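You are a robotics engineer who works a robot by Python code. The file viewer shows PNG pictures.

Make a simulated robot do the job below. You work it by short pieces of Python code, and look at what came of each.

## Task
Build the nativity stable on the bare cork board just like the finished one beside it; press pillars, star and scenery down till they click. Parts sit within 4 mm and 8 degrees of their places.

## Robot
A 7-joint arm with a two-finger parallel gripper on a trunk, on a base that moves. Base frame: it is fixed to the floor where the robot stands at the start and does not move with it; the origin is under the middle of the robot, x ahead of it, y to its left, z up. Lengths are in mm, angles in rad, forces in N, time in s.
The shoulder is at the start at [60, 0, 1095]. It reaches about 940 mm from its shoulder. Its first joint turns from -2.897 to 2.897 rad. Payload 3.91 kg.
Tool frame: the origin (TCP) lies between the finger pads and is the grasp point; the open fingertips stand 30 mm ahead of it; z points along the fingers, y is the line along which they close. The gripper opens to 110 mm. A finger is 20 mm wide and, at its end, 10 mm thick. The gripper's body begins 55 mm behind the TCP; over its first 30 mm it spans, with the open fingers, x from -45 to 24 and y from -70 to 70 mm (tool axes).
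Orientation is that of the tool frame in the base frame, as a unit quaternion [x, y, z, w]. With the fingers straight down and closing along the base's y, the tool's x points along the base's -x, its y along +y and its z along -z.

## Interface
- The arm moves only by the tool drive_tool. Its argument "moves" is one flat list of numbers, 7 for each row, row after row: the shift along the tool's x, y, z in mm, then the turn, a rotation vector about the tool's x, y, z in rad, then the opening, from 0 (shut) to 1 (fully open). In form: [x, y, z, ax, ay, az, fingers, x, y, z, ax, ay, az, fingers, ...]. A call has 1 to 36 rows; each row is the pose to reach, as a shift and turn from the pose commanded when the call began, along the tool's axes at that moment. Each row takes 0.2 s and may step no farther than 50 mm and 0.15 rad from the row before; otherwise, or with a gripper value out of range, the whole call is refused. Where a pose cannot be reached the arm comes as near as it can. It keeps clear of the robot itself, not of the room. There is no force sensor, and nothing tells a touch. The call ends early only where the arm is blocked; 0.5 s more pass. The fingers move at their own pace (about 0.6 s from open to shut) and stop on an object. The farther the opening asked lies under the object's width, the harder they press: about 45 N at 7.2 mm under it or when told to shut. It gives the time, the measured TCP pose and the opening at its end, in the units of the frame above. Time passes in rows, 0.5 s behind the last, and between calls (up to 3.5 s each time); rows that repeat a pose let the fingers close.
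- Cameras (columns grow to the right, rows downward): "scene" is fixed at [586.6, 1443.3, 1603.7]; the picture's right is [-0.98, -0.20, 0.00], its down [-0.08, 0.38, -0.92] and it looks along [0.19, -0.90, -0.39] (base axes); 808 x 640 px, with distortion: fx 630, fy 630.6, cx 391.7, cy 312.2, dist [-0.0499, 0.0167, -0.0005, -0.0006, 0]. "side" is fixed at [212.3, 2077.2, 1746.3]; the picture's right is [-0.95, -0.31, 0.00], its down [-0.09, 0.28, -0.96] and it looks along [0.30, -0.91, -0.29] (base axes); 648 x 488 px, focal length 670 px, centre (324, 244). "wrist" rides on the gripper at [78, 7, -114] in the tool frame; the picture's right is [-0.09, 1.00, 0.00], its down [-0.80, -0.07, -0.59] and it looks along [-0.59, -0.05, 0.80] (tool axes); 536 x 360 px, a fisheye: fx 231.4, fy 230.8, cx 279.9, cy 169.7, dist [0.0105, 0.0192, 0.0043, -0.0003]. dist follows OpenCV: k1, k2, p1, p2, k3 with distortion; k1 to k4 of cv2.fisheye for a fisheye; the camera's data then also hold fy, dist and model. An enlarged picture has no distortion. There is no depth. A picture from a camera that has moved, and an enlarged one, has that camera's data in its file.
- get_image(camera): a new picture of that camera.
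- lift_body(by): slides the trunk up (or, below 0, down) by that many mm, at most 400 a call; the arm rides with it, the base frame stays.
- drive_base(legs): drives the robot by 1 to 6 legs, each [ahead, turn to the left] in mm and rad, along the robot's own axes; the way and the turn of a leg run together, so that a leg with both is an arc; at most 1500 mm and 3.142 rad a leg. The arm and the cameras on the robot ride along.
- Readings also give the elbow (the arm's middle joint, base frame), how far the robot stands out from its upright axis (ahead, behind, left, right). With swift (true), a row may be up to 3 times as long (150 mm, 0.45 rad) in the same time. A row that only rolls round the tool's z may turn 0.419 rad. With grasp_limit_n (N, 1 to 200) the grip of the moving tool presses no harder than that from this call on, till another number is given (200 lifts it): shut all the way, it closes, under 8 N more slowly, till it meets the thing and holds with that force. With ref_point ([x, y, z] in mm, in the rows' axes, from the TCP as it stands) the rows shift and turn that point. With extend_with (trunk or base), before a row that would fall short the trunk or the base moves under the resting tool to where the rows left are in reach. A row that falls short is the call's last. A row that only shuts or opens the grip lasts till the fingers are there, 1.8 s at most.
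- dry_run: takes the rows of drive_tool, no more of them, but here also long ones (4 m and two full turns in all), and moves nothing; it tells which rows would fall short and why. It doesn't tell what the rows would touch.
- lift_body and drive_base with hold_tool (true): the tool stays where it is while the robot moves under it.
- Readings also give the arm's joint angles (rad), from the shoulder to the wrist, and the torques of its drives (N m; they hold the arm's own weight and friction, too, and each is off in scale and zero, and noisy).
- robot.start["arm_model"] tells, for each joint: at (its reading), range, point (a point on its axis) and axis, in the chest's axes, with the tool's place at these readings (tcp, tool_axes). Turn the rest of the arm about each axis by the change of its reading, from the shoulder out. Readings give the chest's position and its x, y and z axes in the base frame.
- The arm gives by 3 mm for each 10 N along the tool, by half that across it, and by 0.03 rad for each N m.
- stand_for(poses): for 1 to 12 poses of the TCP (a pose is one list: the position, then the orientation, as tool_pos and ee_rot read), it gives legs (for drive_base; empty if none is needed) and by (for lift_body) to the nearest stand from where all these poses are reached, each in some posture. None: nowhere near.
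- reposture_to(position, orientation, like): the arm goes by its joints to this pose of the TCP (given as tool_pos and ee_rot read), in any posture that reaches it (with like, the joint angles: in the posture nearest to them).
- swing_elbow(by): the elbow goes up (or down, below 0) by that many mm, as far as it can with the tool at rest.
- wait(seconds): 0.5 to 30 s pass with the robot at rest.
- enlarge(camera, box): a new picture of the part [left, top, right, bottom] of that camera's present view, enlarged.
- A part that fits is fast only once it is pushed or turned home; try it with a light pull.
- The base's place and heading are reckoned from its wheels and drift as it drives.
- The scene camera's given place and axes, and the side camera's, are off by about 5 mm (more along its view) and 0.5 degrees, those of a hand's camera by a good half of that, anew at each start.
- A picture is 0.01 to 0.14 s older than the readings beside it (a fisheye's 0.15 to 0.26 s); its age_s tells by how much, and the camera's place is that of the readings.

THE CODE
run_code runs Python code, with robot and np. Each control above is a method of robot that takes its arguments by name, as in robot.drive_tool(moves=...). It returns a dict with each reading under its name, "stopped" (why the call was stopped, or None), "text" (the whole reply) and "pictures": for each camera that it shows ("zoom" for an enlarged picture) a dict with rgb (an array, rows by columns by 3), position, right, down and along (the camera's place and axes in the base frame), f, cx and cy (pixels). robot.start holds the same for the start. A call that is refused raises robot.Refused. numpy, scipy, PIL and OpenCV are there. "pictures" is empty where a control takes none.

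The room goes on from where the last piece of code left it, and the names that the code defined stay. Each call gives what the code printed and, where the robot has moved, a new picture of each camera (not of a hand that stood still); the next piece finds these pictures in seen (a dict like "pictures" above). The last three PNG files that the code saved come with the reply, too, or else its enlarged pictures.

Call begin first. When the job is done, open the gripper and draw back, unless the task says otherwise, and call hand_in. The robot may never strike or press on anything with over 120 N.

Request:
begin()

```text
The code runs in /workdir/runs/start0.
t: 0.0
tool_pos: [279.7, -217.2, 1138.6]
ee_rot: [-0.001, 1.0, -0.001, 0.0]
opening: 110.0
joint angles: [-0.112, -0.215, -0.78, 2.208, -0.169, 1.093, -0.579]
joint torques: [0.09, -2.39, 1.53, -8.02, -0.06, 0.03, -0.04]
elbow: [10.3, -32.5, 1471.5]
trunk travel left (down, up): [-540.0, 70.0]
robot x, y, heading: [-2.6, -1.5, -0.004]
stands out: [335.0, 250.0, 258.0, 287.0]
chest position: [-0.3, 0.5, 1094.9]
chest axes: [[1.0, 0.0, 0.0], [0.0, 1.0, 0.0], [0.0, 0.0, 1.0]]
at 0 s; pictures: scene, wrist, side
```

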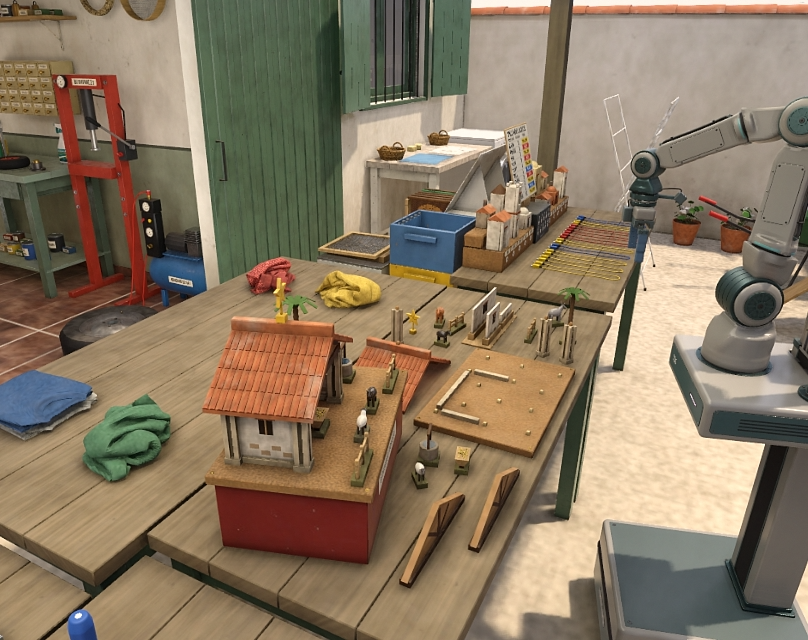

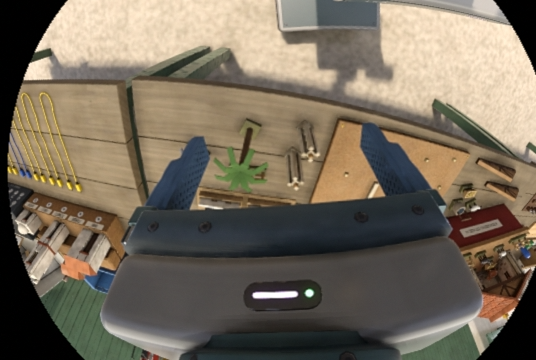

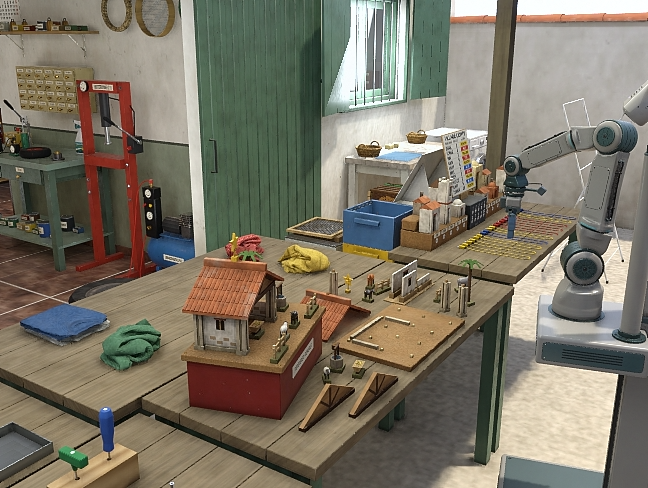

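```python
import numpy as np, cv2, json
from PIL import Image
print(robot.start.keys())
for k,v in robot.start.items():
    if k!='pictures': print(k, v)
for c,p in robot.start['pictures'].items():
    print(c,{k:(v if k!='rgb' else v.shape) for k,v in p.items()})
r=robot.enlarge(camera='scene',box=[190,260,430,570])
print(r['text'])
r=robot.enlarge(camera='scene',box=[360,270,610,470])
r=robot.enlarge(camera='scene',box=[380,400,560,600])
```

```text
dict_keys(['stopped', 'text', 't', 'tool_pos', 'ee_rot', 'opening', 'joint angles', 'joint torques', 'elbow', 'trunk travel left (down, up)', 'robot x, y, heading', 'stands out', 'chest position', 'chest axes', 'pictures', 'arm_model'])
stopped None
text t: 0.0
tool_pos: [279.7, -217.2, 1138.6]
ee_rot: [-0.001, 1.0, -0.001, 0.0]
opening: 110.0
joint angles: [-0.112, -0.215, -0.78, 2.208, -0.169, 1.093, -0.579]
joint torques: [0.09, -2.39, 1.53, -8.02, -0.06, 0.03, -0.04]
elbow: [10.3, -32.5, 1471.5]
trunk travel left (down, up): [-540.0, 70.0]
robot x, y, heading: [-2.6, -1.5, -0.004]
stands out: [335.0, 250.0, 258.0, 287.0]
chest position: [-0.3, 0.5, 1094.9]
chest axes: [[1.0, 0.0, 0.0], [0.0, 1.0, 0.0], [0.0, 0.0, 1.0]]
t 0.0
tool_pos [279.7, -217.2, 1138.6]
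ee_rot [-0.001, 1.0, -0.001, 0.0]
opening 110.0
joint angles [-0.112, -0.215, -0.78, 2.208, -0.169, 1.093, -0.579]
joint torques [0.09, -2.39, 1.53, -8.02, -0.06, 0.03, -0.04]
elbow [10.3, -32.5, 1471.5]
trunk travel left (down, up) [-540.0, 70.0]
robot x, y, heading [-2.6, -1.5, -0.004]
stands out [335.0, 250.0, 258.0, 287.0]
chest position [-0.3, 0.5, 1094.9]
chest axes [[1.0, 0.0, 0.0], [0.0, 1.0, 0.0], [0.0, 0.0, 1.0]]
arm_model {'at': [-0.111, -0.21485, -0.78016, 2.20802, -0.16965, 1.09327, -0.57893], 'range': [[-2.86234, 2.86234], [-1.46608, 2.05949], [-2.56563, 2.56563], [0.03491, 2.56563], [-2.86234, 2.86234], [-2.00713, 2.00713], [-3.00197, 3.00197]], 'point': [[60.0, 0.0, -159.9], [60.0, 0.0, 0.1], [35.9, -2.7, 111.4], [8.5, -32.5, 377.1], [102.6, -101.6, 358.7], [279.6, -217.3, 249.3], [279.6, -217.3, 179.3]], 'axis': [[0.0, 0.0, -1.0], [-0.1108, 0.9938, 0.0], [-0.2119, -0.0236, 0.977], [0.6042, 0.7826, 0.1499], [0.7435, -0.4859, -0.4596], [0.5471, 0.8371, 0.0], [0.0001, 0.0, -1.0]], 'slides': [False, False, False, False, False, False, False], 'tcp': [279.6, -217.3, 44.3], 'tool_axes': [[-1.0, 0.0, -0.0001], [0.0, 1.0, 0.0], [0.0001, 0.0, -1.0]]}
scene {'position': array([ 586.6, 1443.3, 1603.7]), 'right': array([-0.9793, -0.2023,  0.    ]), 'down': array([-0.0789,  0.3818, -0.9209]), 'along': array([ 0.1863, -0.9018, -0.3899]), 'f': 630.0, 'cx': 391.7, 'cy': 312.2, 'fy': 630.6, 'dist': array([-0.0499,  0.0167, -0.0005, -0.0006,  0.    ]), 'model': 'radial', 'age_s': 0.04, 'rgb': (640, 808, 3)}
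wrist {'position': array([ 202.3, -211.7, 1253.3]), 'right': array([0.0855, 0.9963, 0.0017]), 'down': array([ 0.8013, -0.0699,  0.594 ]), 'along': array([ 0.592 , -0.0494, -0.8045]), 'f': 231.4, 'cx': 279.9, 'cy': 169.7, 'fy': 230.8, 'dist': array([ 0.0105,  0.0192,  0.0043, -0.0003]), 'model': 'fisheye', 'age_s': 0.181, 'rgb': (360, 536, 3)}
side {'position': array([ 212.3, 2077.2, 1746.3]), 'right': array([-0.9513, -0.3084,  0.    ]), 'down': array([-0.0896,  0.2764, -0.9568]), 'along': array([ 0.2951, -0.9102, -0.2906]), 'f': 670.4, 'cx': 324.0, 'cy': 244.0, 'age_s': 0.015, 'rgb': (488, 648, 3)}
2.05 times; it has an f, cx and cy of its own
at 0 s; pictures: 002_zoom.png, 003_zoom.png, 004_zoom.png
```

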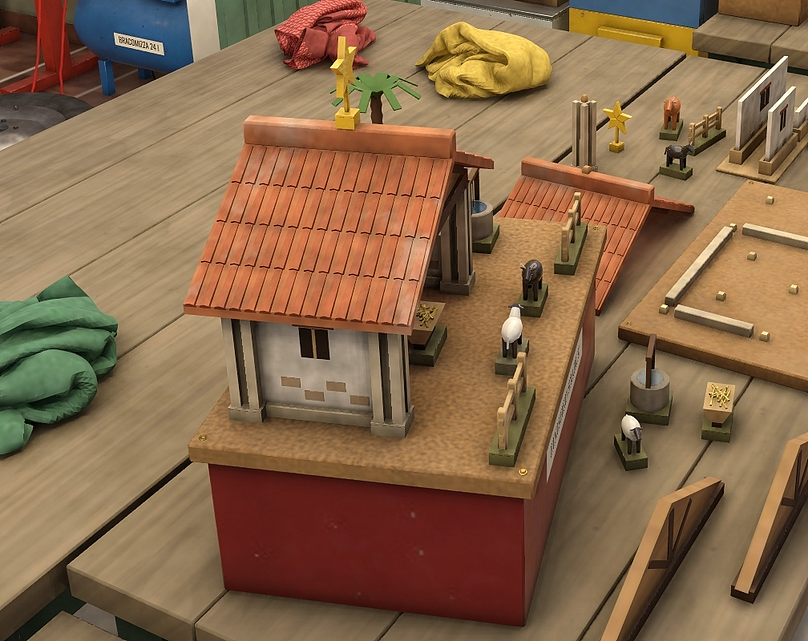

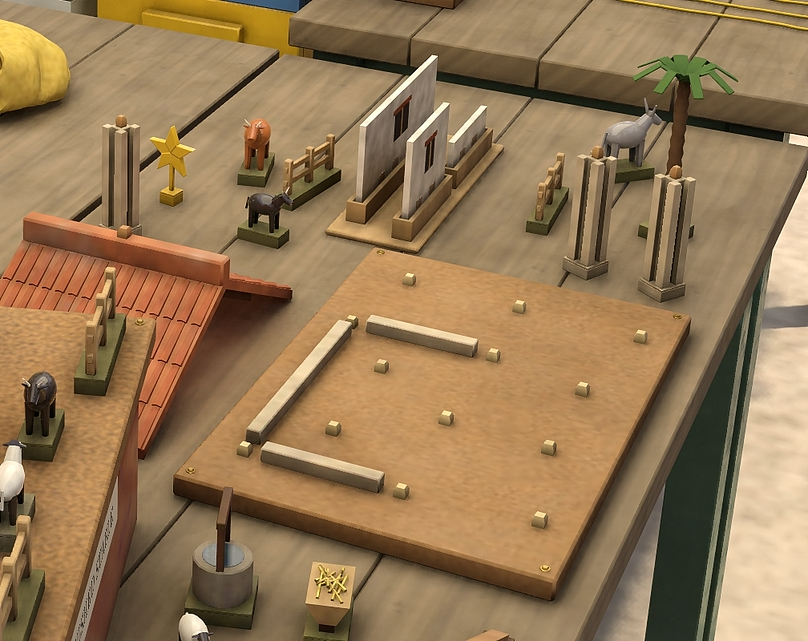

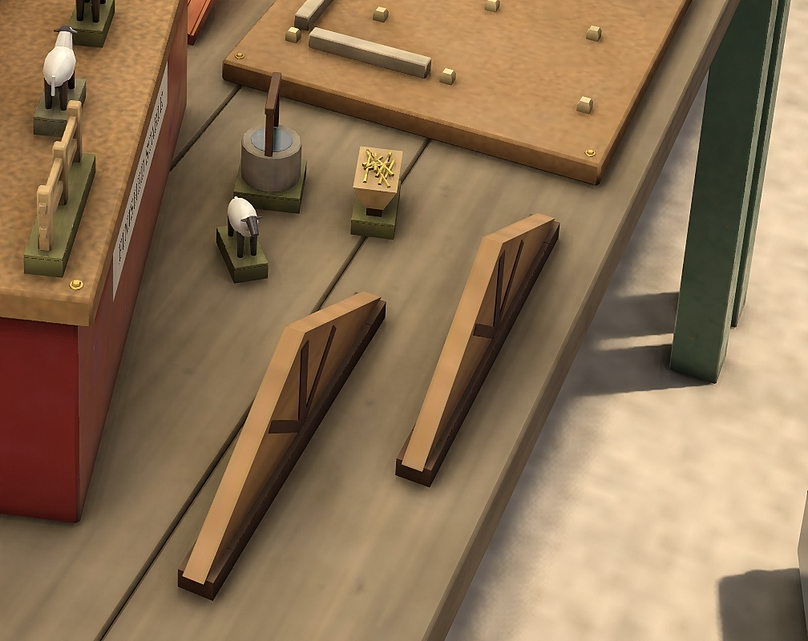

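```python
r=robot.enlarge(camera='side',box=[170,220,350,380])
print({k:(v if k!='rgb' else v.shape) for k,v in r['pictures']['zoom'].items()})
r=robot.enlarge(camera='side',box=[290,240,500,400])
r=robot.enlarge(camera='scene',box=[290,320,425,500])
```

```text
{'position': array([ 212.3, 2077.2, 1746.3]), 'right': array([-0.9513, -0.3084,  0.    ]), 'down': array([-0.0896,  0.2764, -0.9568]), 'along': array([ 0.2951, -0.9102, -0.2906]), 'f': 2044.7, 'cx': 519.2, 'cy': 73.2, 'age_s': 0.015, 'rgb': (488, 648, 3)}
at 0 s; pictures: 005_zoom.png, 006_zoom.png, 007_zoom.png
```

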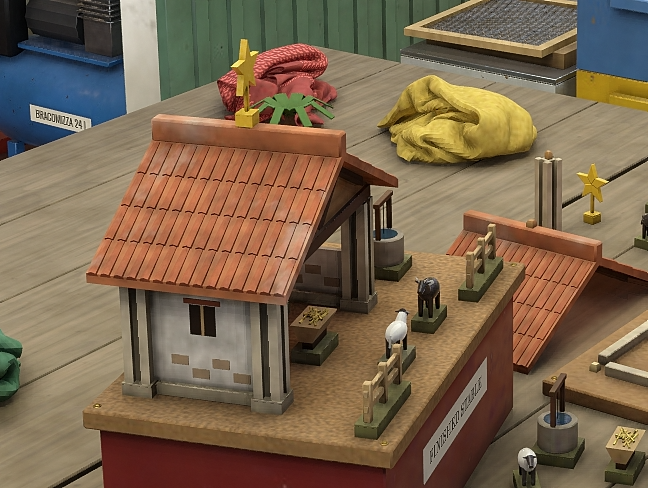

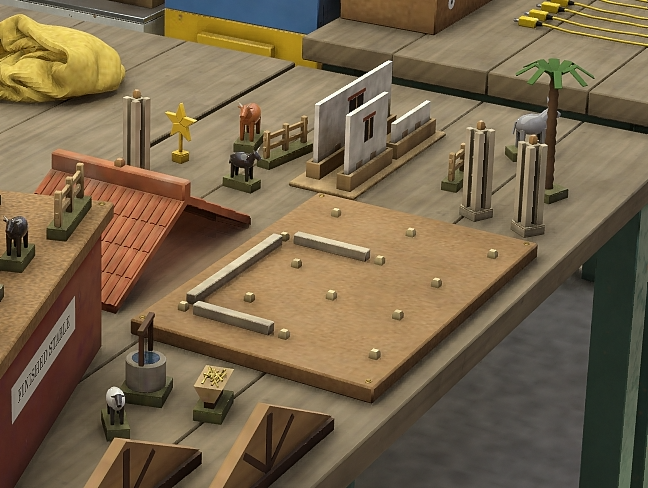

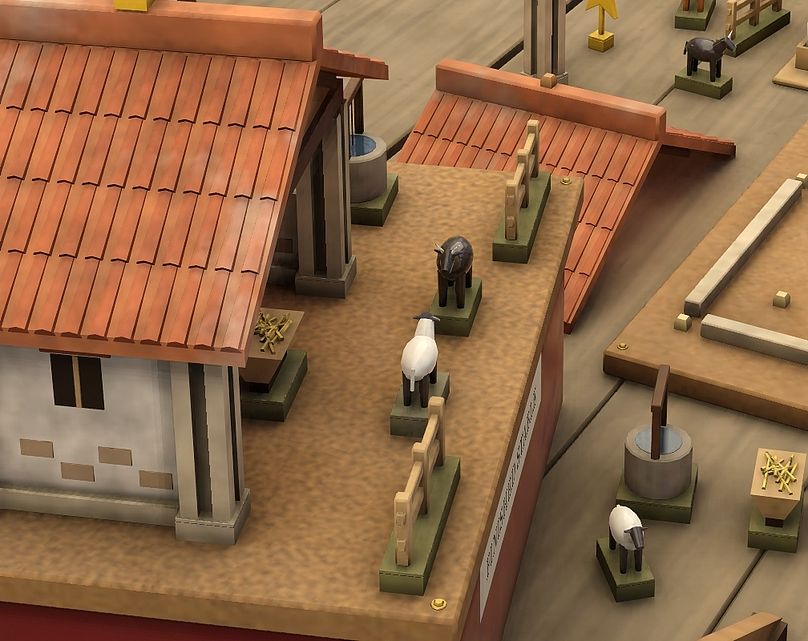

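```python
lib = r'''
import numpy as np, cv2, pickle, os
from PIL import Image, ImageDraw
from scipy.spatial.transform import Rotation as Rot, Slerp
from scipy.optimize import least_squares
np.set_printoptions(precision=3,suppress=True,linewidth=160)
def camR(p):
    R=np.array([p['right'],p['down'],p['along']],float).T
    u,s,vt=np.linalg.svd(R); return u@vt
def ray(p,uv):
    u,v=uv
    fy=p.get('fy',p['f'])
    x=(u-p['cx'])/p['f']; y=(v-p['cy'])/fy
    if p.get('model')=='fisheye':
        k=p['dist']; td=np.hypot(x,y); th=td
        for _ in range(30):
            th=td/(1+k[0]*th**2+k[1]*th**4+k[2]*th**6+k[3]*th**8)
        d=np.array([x/td*np.sin(th),y/td*np.sin(th),np.cos(th)]) if td>1e-9 else np.array([0,0,1.])
    elif p.get('model')=='radial':
        q=cv2.undistortPoints(np.array([[[x,y]]],float),np.eye(3),np.array(p['dist']))[0,0]
        d=np.array([q[0],q[1],1.])
    else: d=np.array([x,y,1.])
    d=camR(p)@d
    return np.array(p['position'],float),d/np.linalg.norm(d)
def proj(p,X):
    X=np.array(X,float); one=X.ndim==1; X=np.atleast_2d(X)
    c=(X-np.array(p['position']))@camR(p)
    fy=p.get('fy',p['f'])
    if p.get('model')=='fisheye':
        k=p['dist']; r=np.hypot(c[:,0],c[:,1]); th=np.arctan2(r,c[:,2])
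        td=th*(1+k[0]*th**2+k[1]*th**4+k[2]*th**6+k[3]*th**8)
        x=c[:,0]/np.maximum(r,1e-9)*td; y=c[:,1]/np.maximum(r,1e-9)*td
    else:
        x=c[:,0]/c[:,2]; y=c[:,1]/c[:,2]
        if p.get('model')=='radial':
            k1,k2,p1,p2,k3=p['dist']; r2=x*x+y*y; f=1+k1*r2+k2*r2**2+k3*r2**3
            x,y=x*f+2*p1*x*y+p2*(r2+2*x*x), y*f+p1*(r2+2*y*y)+2*p2*x*y
    o=np.stack([x*p['f']+p['cx'],y*fy+p['cy']],1)
    return o[0] if one else o
def onz(p,uv,z):
    o,d=ray(p,uv); return o+d*(z-o[2])/d[2]
def tri(obs):
    A=np.zeros((3,3));b=np.zeros(3);rs=[ray(p,uv) for p,uv in obs]
    for o,d in rs:
        M=np.eye(3)-np.outer(d,d);A+=M;b+=M@o
    X=np.linalg.solve(A,b)
    return X,np.array([np.linalg.norm(np.cross(X-o,d)) for o,d in rs])
'''
open('lib.py','w').write(lib)
exec(lib)
sc=robot.start['pictures']['scene']; sd=robot.start['pictures']['side']; wr=robot.start['pictures']['wrist']
z_sc=robot.enlarge(camera='scene',box=[360,270,610,470])['pictures']['zoom']
z_sd=robot.enlarge(camera='side',box=[290,240,500,400])['pictures']['zoom']
pts={'scr_BL':((190,470),(135,321)),'scr_FL':((545,568),(368,380)),'scr_FR':((677,317),(527,243)),'scr_BR':((380,252),(321,196)),
'pil1top':((597,150),(481,123)),'pil2top':((676,170),(533,137)),'pil3top':((121,119),(137,93))}
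for k,(a,b) in pts.items():
    print(k,*tri([(z_sc,a),(z_sd,b)]))
print(onz(wr,(343,123),800))
import os; print(os.listdir('.'))
```

```text
scr_BL [770.844 259.646 841.528] [1.69 1.69]
scr_FL [524.127 310.366 834.552] [3.316 3.316]
scr_FR [419.318 -74.639 831.261] [4.741 4.741]
scr_BR [ 666.352 -134.196  835.418] [3.313 3.313]
pil1top [ 490.501 -182.897  928.154] [4.722 4.722]
pil2top [ 427.033 -149.892  929.647] [4.831 4.831]
pil3top [ 898.903 -150.664  933.793] [3.087 3.087]
[420.847 -90.929 800.   ]
['now.json', '.link', '.new', '.mark', '.shown', 'lib.py', 'printed.txt', 'pics']
at 0 s; pictures: 008_zoom.png, 009_zoom.png
```

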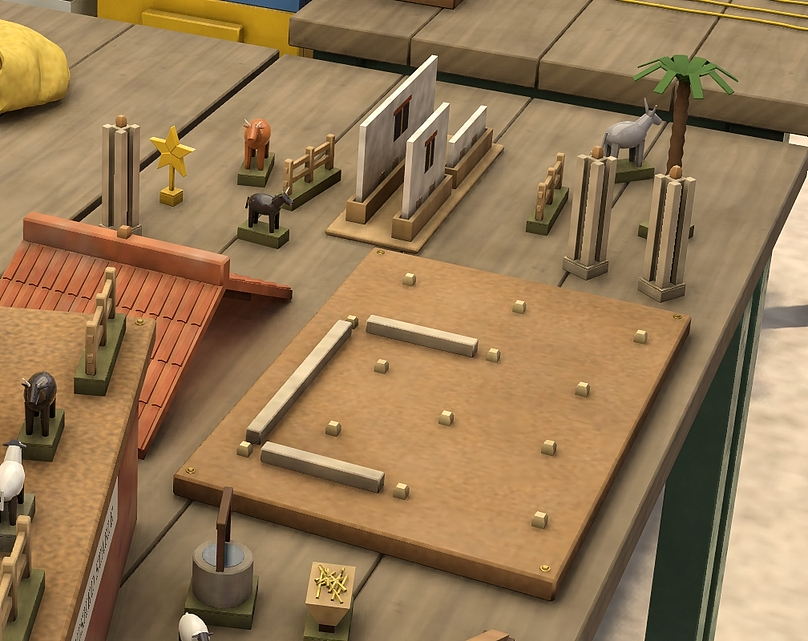

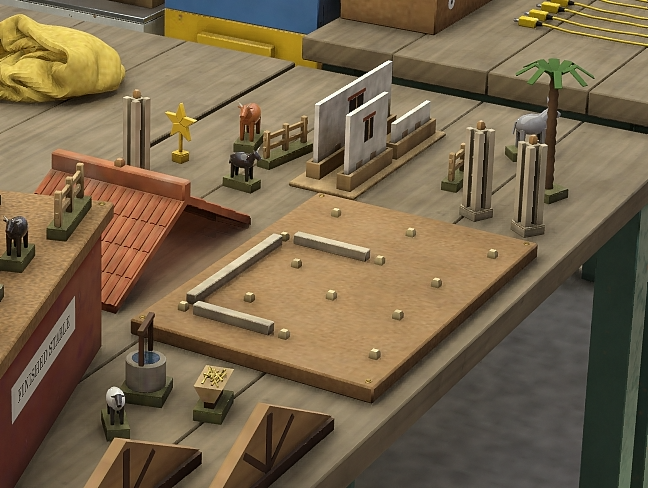

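```python
lib2 = r'''
ST={}
def upd(r):
    ST['r']=r; ST['p']=np.array(r['tool_pos'],float); ST['R']=Rot.from_quat(r['ee_rot']); ST['o']=r['opening']
    return r
def Rdown(yaw_deg=0,tilt_deg=0,roll_deg=0):
    # yaw about base z; tilt>0: fingers lean ahead (toward -tool x); roll about tool x
    return Rot.from_euler('z',yaw_deg,degrees=True)*Rot.from_euler('y',-tilt_deg,degrees=True)*Rot.from_euler('x',roll_deg,degrees=True)*Rot.from_quat([0,1,0,0])
def rows_for(p0,R0,way,step=40,astep=0.12):
    # way: list of (p,R,grip[,step]) absolute; returns absolute row list
    out=[];p=p0;R=R0
    for w in way:
        p1=np.array(w[0],float);R1=w[1];g=w[2];s=w[3] if len(w)>3 else step
        dr=(R.inv()*R1).as_rotvec()
        n=max(1,int(np.ceil(max(np.linalg.norm(p1-p)/s,np.linalg.norm(dr)/astep)-1e-6)))
        for i in range(1,n+1):
            out.append((p+(p1-p)*i/n,R*Rot.from_rotvec(dr*i/n),g))
        p=p1;R=R1
    return out
def rel(p0,R0,rows):
    m=[]
    for p,R,g in rows:
        m+=list(R0.inv().apply(p-p0))+list((R0.inv()*R).as_rotvec())+[float(np.clip(g,0,1))]
    return [float(x) for x in m]
def sync():
    ST['cp']=ST['p'].copy(); ST['cR']=ST['R']
def path(way,step=40,astep=0.12,verbose=True,**kw):
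    rows=rows_for(ST['cp'],ST['cR'],way,step,astep)
    while rows:
        # keep the total turn of a call under 2.8 rad
        n=0
        while n<min(36,len(rows)) and (ST['cR'].inv()*rows[n][1]).magnitude()<2.8: n+=1
        ch=rows[:n];rows=rows[n:]
        r=upd(robot.drive_tool(moves=rel(ST['cp'],ST['cR'],ch),**kw))
        ST['cp']=ch[-1][0];ST['cR']=ch[-1][1];ST['g']=ch[-1][2]
        if r['stopped']:
            print('STOPPED',r['stopped']);print(r['text']);sync();return r
    if verbose: status()
    return r
def status():
    r=ST['r']
    print('t',r['t'],'p',ST['p'],'err',ST['p']-ST['cp'],'rerr(deg)',np.degrees((ST['R']*ST['cR'].inv()).as_rotvec()).round(2),'open',ST['o'],'q',r['joint angles'])
def goto(p,R=None,g=None,step=40,**kw):
    return path([(p,ST['cR'] if R is None else R,ST['g'] if g is None else g)],step=step,**kw)
def dry(way):
    m=rel(ST['cp'],ST['cR'],[(np.array(w[0],float),w[1],w[2] if len(w)>2 else 1) for w in way])
    r=robot.dry_run(moves=m);print(r['text']);return r
PICS={}
def keep(name,p):
    p=dict(p);p['tp']=ST['p'].copy();p['tq']=ST['R'].as_quat();p['base']=ST['r']['robot x, y, heading'];PICS[name]=p;return p
def snap(name,cam='wrist'):
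    return keep(name,robot.get_image(camera=cam)['pictures'][cam])
def zoom(name,box,cam='wrist'):
    return keep(name,robot.enlarge(camera=cam,box=[int(round(b)) for b in box])['pictures']['zoom'])
def zoomat(name,X,mag=4,cam='wrist'):
    p=robot.get_image(camera=cam)['pictures'][cam];H,W=p['rgb'].shape[:2]
    u,v=proj(p,X);w=W/mag/2;h=H/mag/2
    u=np.clip(u,w,W-w);v=np.clip(v,h,H-h)
    return zoom(name,[u-w,v-h,u+w,v+h],cam)
def save(name,img,s=1):
    im=Image.fromarray(np.asarray(img).astype(np.uint8))
    if s!=1: im=im.resize((int(im.width*s),int(im.height*s)),Image.BICUBIC)
    im.save(name+'.png')
def mosaic(name,ims,cols=2,s=1):
    ims=[PICS[i]['rgb'] if isinstance(i,str) else i for i in ims]
    H=max(i.shape[0] for i in ims);W=max(i.shape[1] for i in ims);rows=(len(ims)+cols-1)//cols
    M=np.zeros((rows*H,cols*W,3),np.uint8)
    for k,i in enumerate(ims): M[k//cols*H:k//cols*H+i.shape[0],k%cols*W:k%cols*W+i.shape[1]]=i
    save(name,M,s)
'''
open('lib2.py','w').write(lib2)
exec(lib2)
upd(robot.start);sync();ST['g']=1
print(robot.start['tool_pos'],robot.start['ee_rot'])
dry([([620,-200,1150],Rdown(0))])
dry([([850,-200,1150],Rdown(0))])
dry([([900,-150,900],Rdown(0))])
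goto([620,-200,1150],Rdown(0))
p=snap('s1')
z=zoom('s1a',[130,10,430,210])
print({k:(v if k!='rgb' else v.shape) for k,v in p.items()})
print({k:(v if k!='rgb' else v.shape) for k,v in z.items()})
```

```text
[279.7, -217.2, 1138.6] [-0.001, 1.0, -0.001, 0.0]
every row is in reach
would fall short: row 1 (row 1: the arm is stretched; short by 134.0 mm and 0.0 rad; no clear posture reaches the last pose from here; it does with the base 200.0 mm ahead and 0.0 to the left; with extend_with the robot looks for a place from which the rows are in reach)
would fall short: row 1 (row 1: the arm is stretched; short by 137.0 mm and 0.0 rad; no clear posture reaches the last pose from here; it does with the base 200.0 mm ahead and 0.0 to the left; with extend_with the robot looks for a place from which the rows are in reach)
t 2.3 p [ 618.2 -199.6 1151. ] err [-1.8  0.4  1. ] rerr(deg) [ 0.    0.23 -0.  ] open 110.0 q [-0.01, 0.663, -0.634, 1.175, 0.375, 1.419, -0.578]
{'position': array([ 542. , -193.5, 1264.6]), 'right': array([ 0.087,  0.996, -0.001]), 'down': array([ 0.803, -0.07 ,  0.592]), 'along': array([ 0.59 , -0.053, -0.806]), 'f': 231.4, 'cx': 279.9, 'cy': 169.7, 'fy': 230.8, 'dist': array([ 0.011,  0.019,  0.004, -0.   ]), 'model': 'fisheye', 'age_s': 0.191, 'rgb': (360, 536, 3), 'tp': array([ 618.2, -199.6, 1151. ]), 'tq': array([ 0.   ,  1.   ,  0.   , -0.002]), 'base': [-2.6, -1.5, -0.004]}
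{'position': array([ 542. , -193.5, 1264.6]), 'right': array([ 0.087,  0.996, -0.001]), 'down': array([ 0.803, -0.07 ,  0.592]), 'along': array([ 0.59 , -0.053, -0.806]), 'f': 295.7, 'cx': 267.6, 'cy': 380.7, 'age_s': 0.191, 'rgb': (536, 536, 3), 'tp': array([ 618.2, -199.6, 1151. ]), 'tq': array([ 0.   ,  1.   ,  0.   , -0.002]), 'base': [-2.6, -1.5, -0.004]}
at 2 s; pictures: scene, wrist, side, 015_zoom.png
```

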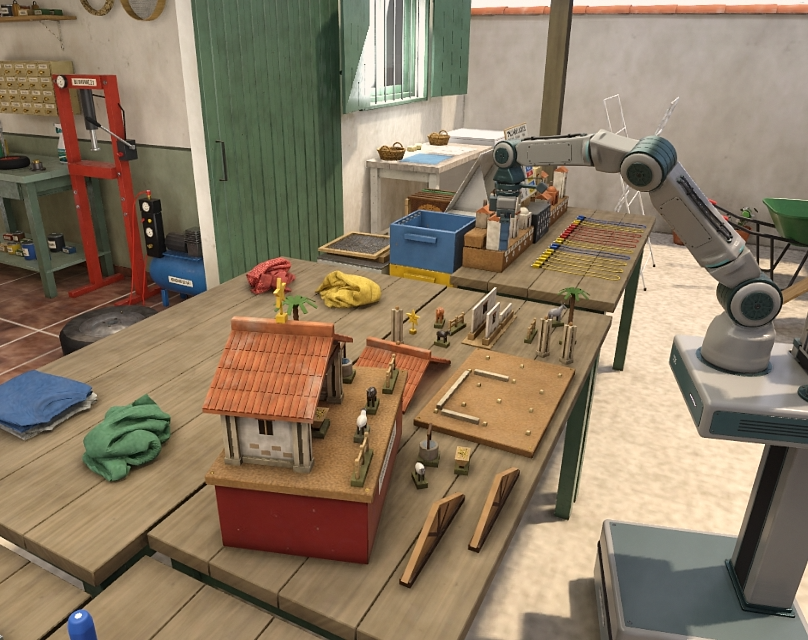

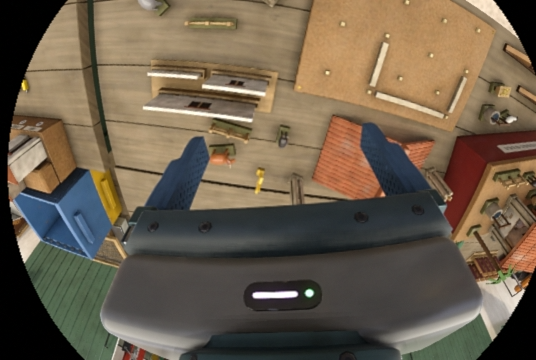

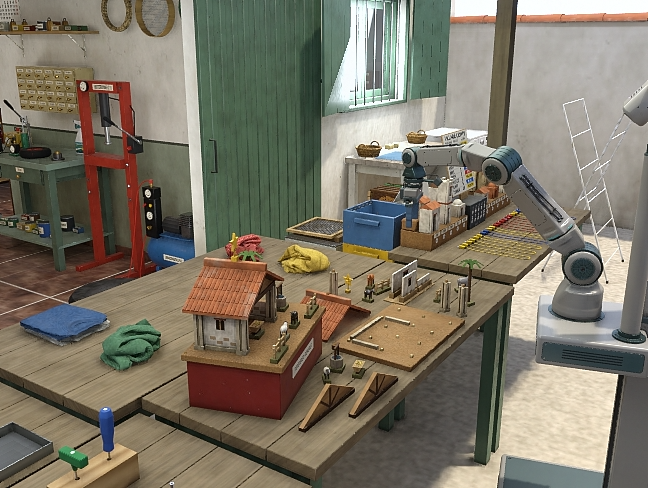

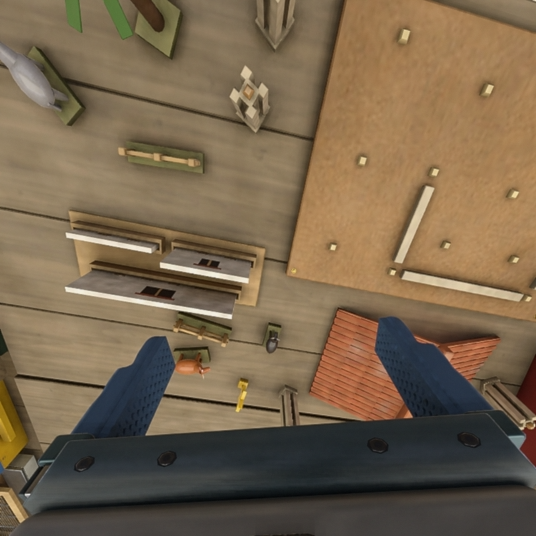

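```python
print(ST['r']['text'])
goto([560,100,1150],Rdown(-14))
snap('s2'); zoom('s2a',[170,0,390,220])
goto([560,400,1200],Rdown(-14))
snap('s3'); zoom('s3a',[170,0,390,220])
print(ST['r']['text'])
```

```text
t: 2.3
tool_pos: [618.2, -199.6, 1151.0]
ee_rot: [0.0, 1.0, 0.0, -0.002]
opening: 110.0
joint angles: [-0.01, 0.663, -0.634, 1.175, 0.375, 1.419, -0.578]
joint torques: [-0.07, -19.15, -2.95, -7.69, 0.02, -0.03, -0.09]
elbow: [315.9, -18.5, 1372.2]
joints allow a turn about the tool's z of: [3.84, -2.618]
trunk travel left (down, up): [-540.0, 70.0]
robot x, y, heading: [-2.6, -1.5, -0.004]
stands out: [674.0, 250.0, 258.0, 270.0]
chest position: [-0.4, -0.5, 1094.7]
chest axes: [[1.0, 0.0, 0.0002], [0.0, 1.0, -0.0001], [-0.0002, 0.0001, 1.0]]
t 4.4 p [ 560.3  100.  1151.1] err [0.3 0.  1.1] rerr(deg) [-0.13 -0.1  -0.14] open 110.0 q [-0.7, 0.426, -0.684, 1.56, 0.274, 1.255, 0.22]
t 6.6 p [ 561.4  398.9 1200.8] err [ 1.4 -1.1  0.8] rerr(deg) [-0.13 -0.1  -0.01] open 110.0 q [-0.86, 0.826, -0.541, 0.688, 0.391, 1.696, 0.768]
t: 6.6
tool_pos: [561.4, 398.9, 1200.8]
ee_rot: [0.122, 0.993, -0.001, 0.001]
opening: 110.0
joint angles: [-0.86, 0.826, -0.541, 0.688, 0.391, 1.696, 0.768]
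joint torques: [0.03, -22.51, -1.72, -7.44, 0.06, -0.05, -0.09]
elbow: [269.2, 217.2, 1328.3]
joints allow a turn about the tool's z of: [2.269, -4.014]
trunk travel left (down, up): [-540.0, 70.0]
robot x, y, heading: [-2.6, -1.5, -0.004]
stands out: [614.0, 250.0, 470.0, 258.0]
chest position: [-0.1, 0.3, 1094.9]
chest axes: [[1.0, 0.0, -0.0001], [0.0, 1.0, -0.0001], [0.0001, 0.0001, 1.0]]
at 7 s; pictures: scene, wrist, side, 019_zoom.png, 022_zoom.png
```

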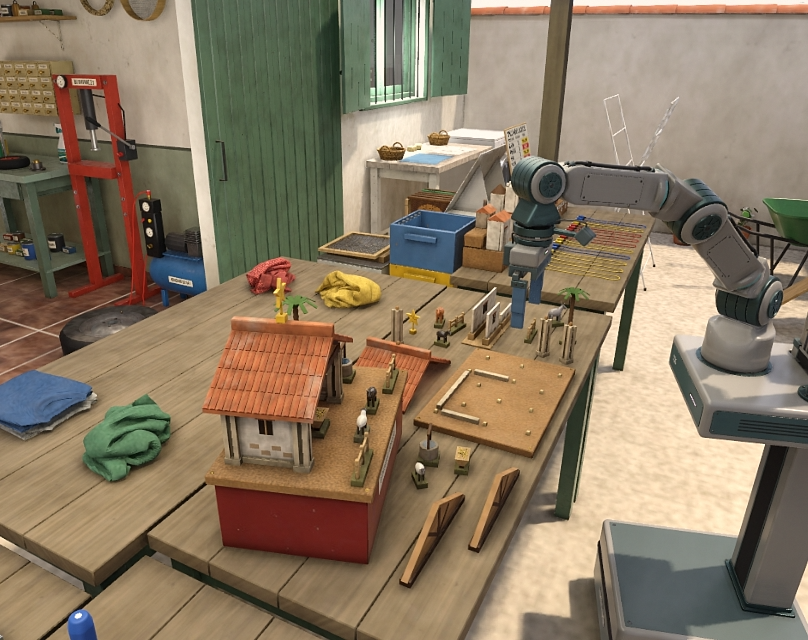

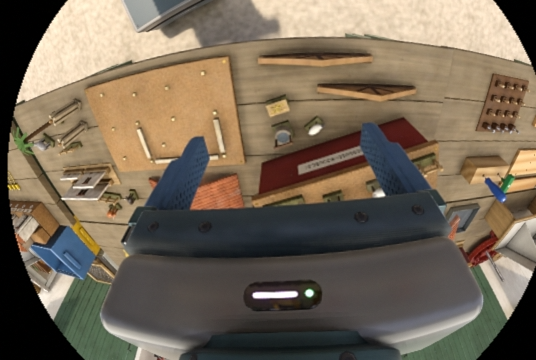

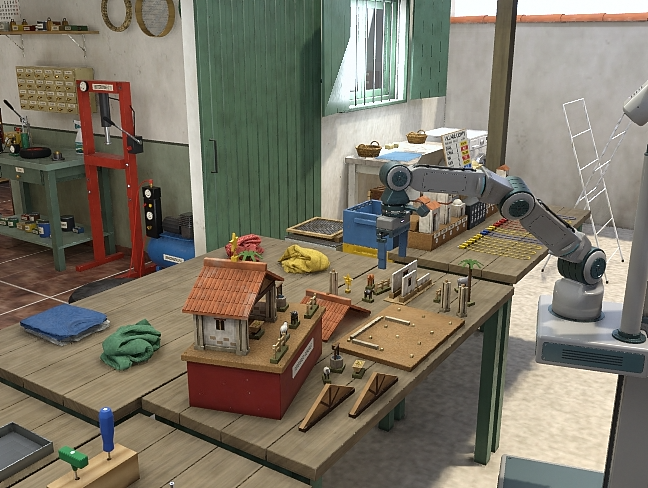

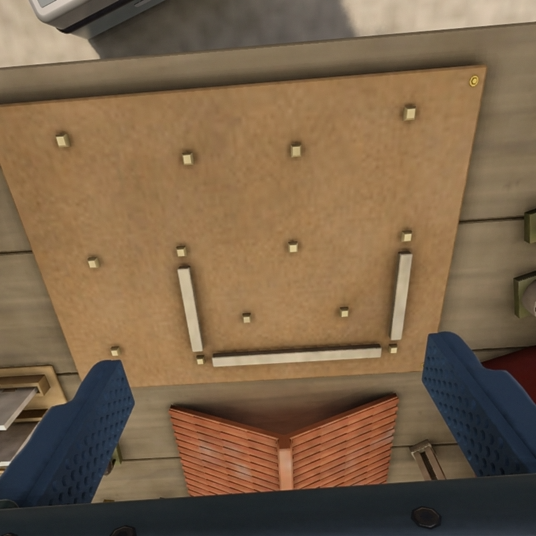

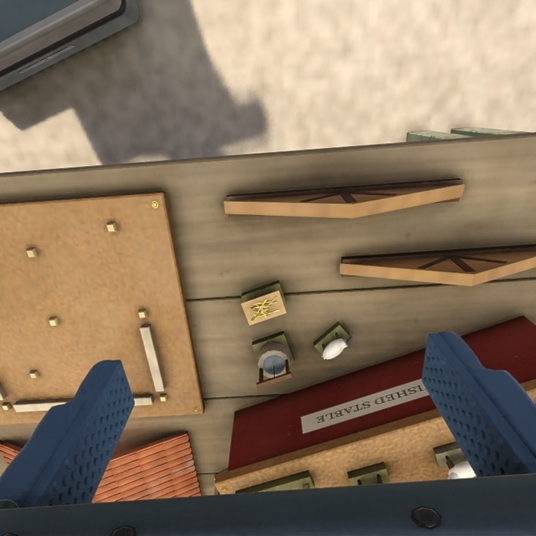

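```python
P=PICS
print('FL screw',tri([(P['s2a'],(474,80)),(P['s3a'],(155,205))]))
print('stud FL',tri([(P['s2a'],(410,114)),(P['s3a'],(111,228))]))
print('stud FR',tri([(P['s2a'],(62,141)),(P['s1a'],(404,35))]))
print('stud palm',tri([(P['s2a'],(115,351)),(P['s1a'],(333,247))]))
print('stud BRp',tri([(P['s2a'],(200,360)),(P['s1a'],(393,273))]))
print('stud BLp',tri([(P['s2a'],(393,350)),(P['s3a'],(164,399))]))
for uv in [(0,175),(270,156),(535,133)]: print('edge',onz(P['s3a'],uv,815))
print('chest corner',tri([(sc,(700,410)),(sd,(538,340))]),tri([(sc,(699,435)),(sd,(536,362))]), tri([(sc,(674,336)),(sd,(541,297))]))
print('star top',tri([(sc,(281,279)),(sd,(233,233))]))
print('model FL corner',tri([(sc,(372,503)),(sd,(282,372))]),'BL',tri([(sc,(205,478)),(sd,(181,354))]),'FR',tri([(sc,(403,372)),(sd,(325,307))]))
print('leg',onz(sc,(562,518),0),onz(sd,(483,463),0))
print('base corner',tri([(sc,(605,522)),(sd,(505,457))]))
```

```text
FL screw (array([523.84 , 287.887, 825.41 ]), array([0.554, 0.554]))
stud FL (array([528.362, 235.108, 830.776]), array([0.101, 0.101]))
stud FR (array([450.411, -49.412, 822.218]), array([0.602, 0.602]))
stud palm (array([ 641.781, -111.821,  822.549]), array([1.592, 1.592]))
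stud BRp (array([683.78 , -23.983, 824.619]), array([2.193, 2.193]))
stud BLp (array([740.173, 187.799, 827.987]), array([0.835, 0.835]))
edge [449.124 148.439 815.   ]
edge [523.07  414.143 815.   ]
edge [588.615 662.986 815.   ]
chest corner (array([174.125, 203.582, 910.039]), array([9.296, 9.296])) (array([172.16 , 222.217, 854.399]), array([3.996, 3.996])) (array([ 168.744, -126.727,  925.721]), array([3.635, 3.635]))
star top (array([ 922.841,  620.927, 1287.349]), array([0.427, 0.427]))
model FL corner (array([768.399, 701.663, 968.059]), array([2.131, 2.131])) BL (array([1030.2  ,  725.371,  989.034]), array([0.242, 0.242])) FR (array([801.812, 262.096, 960.546]), array([5.845, 5.845]))
leg [ 339.101 -479.493    0.   ] [ 328.705 -508.393    0.   ]
base corner (array([ 240.408, -202.63 ,  243.272]), array([6.221, 6.221]))
at 7 s; pictures: none, as the robot has not moved
```

```python
goto([400,0,1250],Rdown(0))
th=np.radians(-15.2)
n_=np.array([np.cos(th),np.sin(th)]);t_=np.array([-np.sin(th),np.cos(th)])
tgt=40*n_+250*t_
x0,y0,h0=ST['r']['robot x, y, heading']
d=tgt-[x0,y0];a=np.arctan2(d[1],d[0])
print(tgt,a,np.linalg.norm(d))
r=upd(robot.drive_base(legs=[[0,float(a-h0)],[float(np.linalg.norm(d)),0],[0,float(th-a)],[100,0]]));sync()
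print(r['text'])
```

```text
t 9.4 p [ 400.5    0.4 1248.4] err [ 0.5  0.4 -1.6] rerr(deg) [-0.11  0.23 -0.23] open 110.0 q [-0.902, -0.188, -0.77, 1.868, -0.133, 1.414, 0.168]
[104.148 230.767] 1.1399940161417443 255.6225323254988
t: 18.6
tool_pos: [590.6, 111.7, 1249.2]
ee_rot: [0.127, 0.992, 0.001, 0.0]
opening: 110.0
joint angles: [-0.899, -0.19, -0.768, 1.868, -0.131, 1.414, 0.168]
joint torques: [0.06, -2.85, 1.26, -8.62, 0.03, 0.06, -0.09]
elbow: [238.3, 149.0, 1474.8]
trunk travel left (down, up): [-539.0, 71.0]
robot x, y, heading: [202.8, 208.1, -0.25]
stands out: [446.0, 255.0, 258.0, 258.0]
chest position: [202.8, 210.1, 1094.1]
chest axes: [[0.9693, -0.246, -0.0007], [0.246, 0.9693, 0.0], [0.0007, -0.0001, 1.0]]
at 19 s; pictures: scene, wrist, side
```

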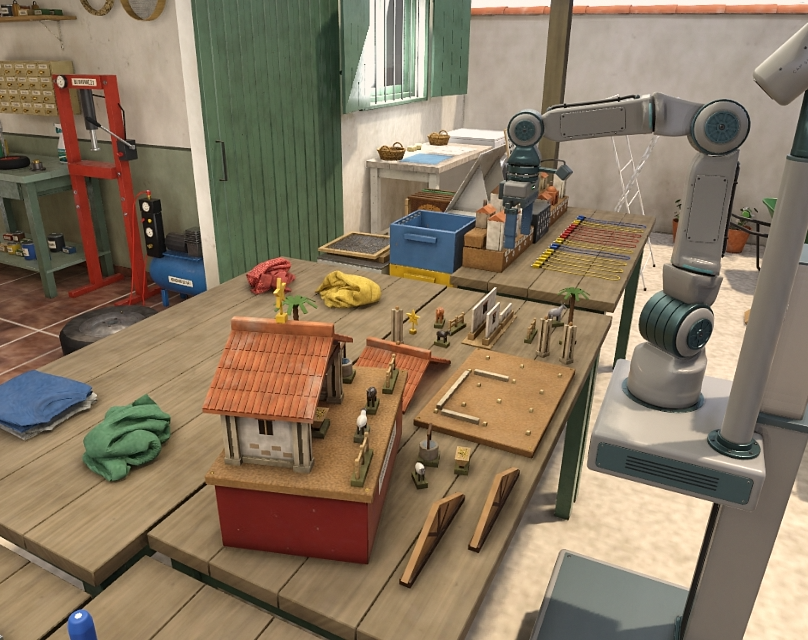

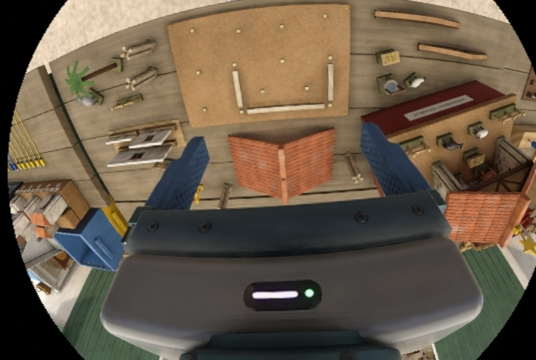

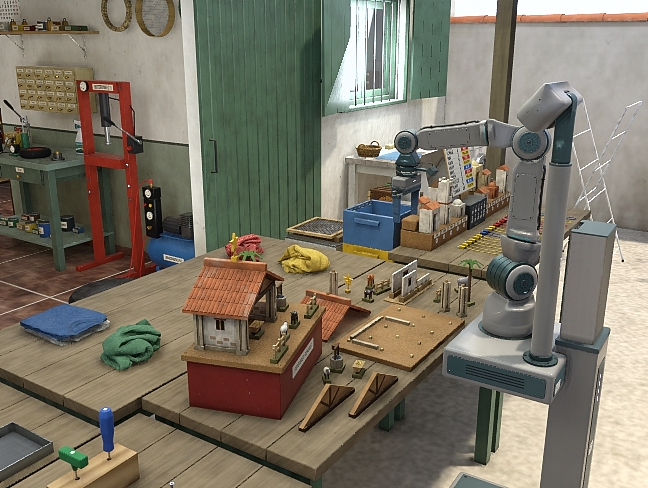

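```python
lib3=r'''
CAMT=np.array([78,7,-114.])
def lookpose(cam,tgt,off=26,yaw=None):
    cam=np.array(cam,float);d=np.array(tgt,float)-cam
    if yaw is None:
        yaw=np.degrees(np.arctan2(d[1],d[0])); h=np.hypot(d[0],d[1])
    else: h=d[0]*np.cos(np.radians(yaw))+d[1]*np.sin(np.radians(yaw))
    tilt=np.degrees(np.arctan2(h,-d[2]))-off
    R=Rdown(yaw+5,tilt)
    return cam-R.apply(CAMT),R
'''
exec(lib3);open('lib3.py','w').write(lib3)
p,R=lookpose([600,470,1150],[900,490,1030]);print(p)
dry([(p,R)])
```

```text
[ 733.868  483.674 1118.042]
every row is in reach
at 19 s; pictures: scene, wrist, side
```

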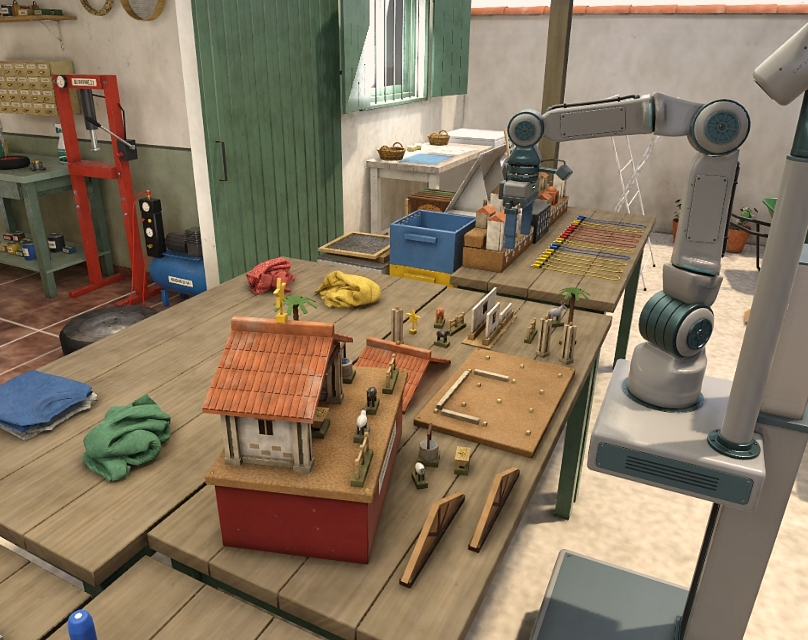

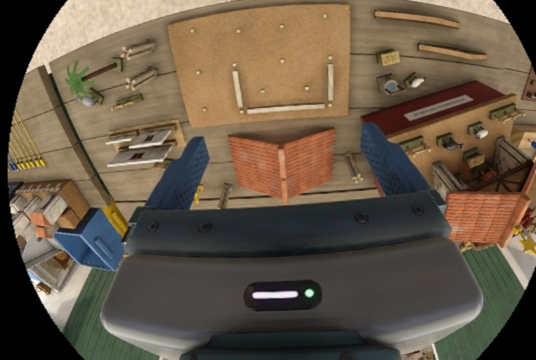

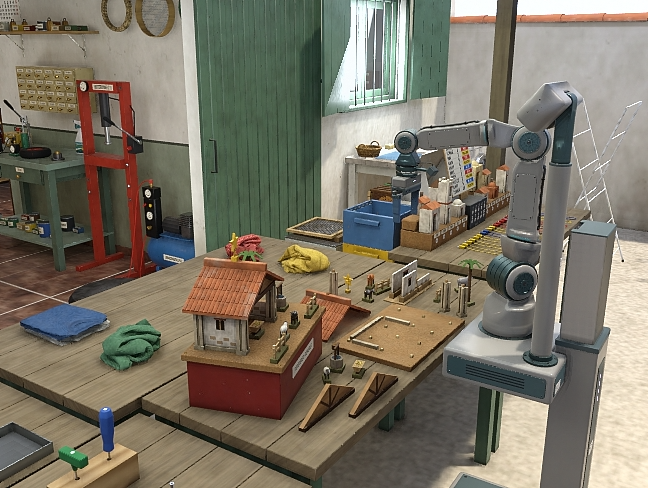

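```python
p,R=lookpose([580,470,1150],[900,490,1030])
goto(p,R)
snap('m1');zoom('m1a',[170,20,390,240]);zoom('m1b',[250,70,370,190]);zoom('m1c',[160,50,280,170])
save('a',PICS['m1a']['rgb'],1.8);save('b',PICS['m1b']['rgb'],1.8);save('c',PICS['m1c']['rgb'],1.8)
```

```text
t 21.3 p [ 715.4  483.  1122.1] err [ 0.824 -0.217  1.147] rerr(deg) [-0.05 -0.08 -0.08] open 110.0 q [-1.283, 0.222, -0.374, 2.033, -0.915, 0.365, 1.326]
at 21 s; pictures: scene, wrist, side, a.png, b.png, c.png
```

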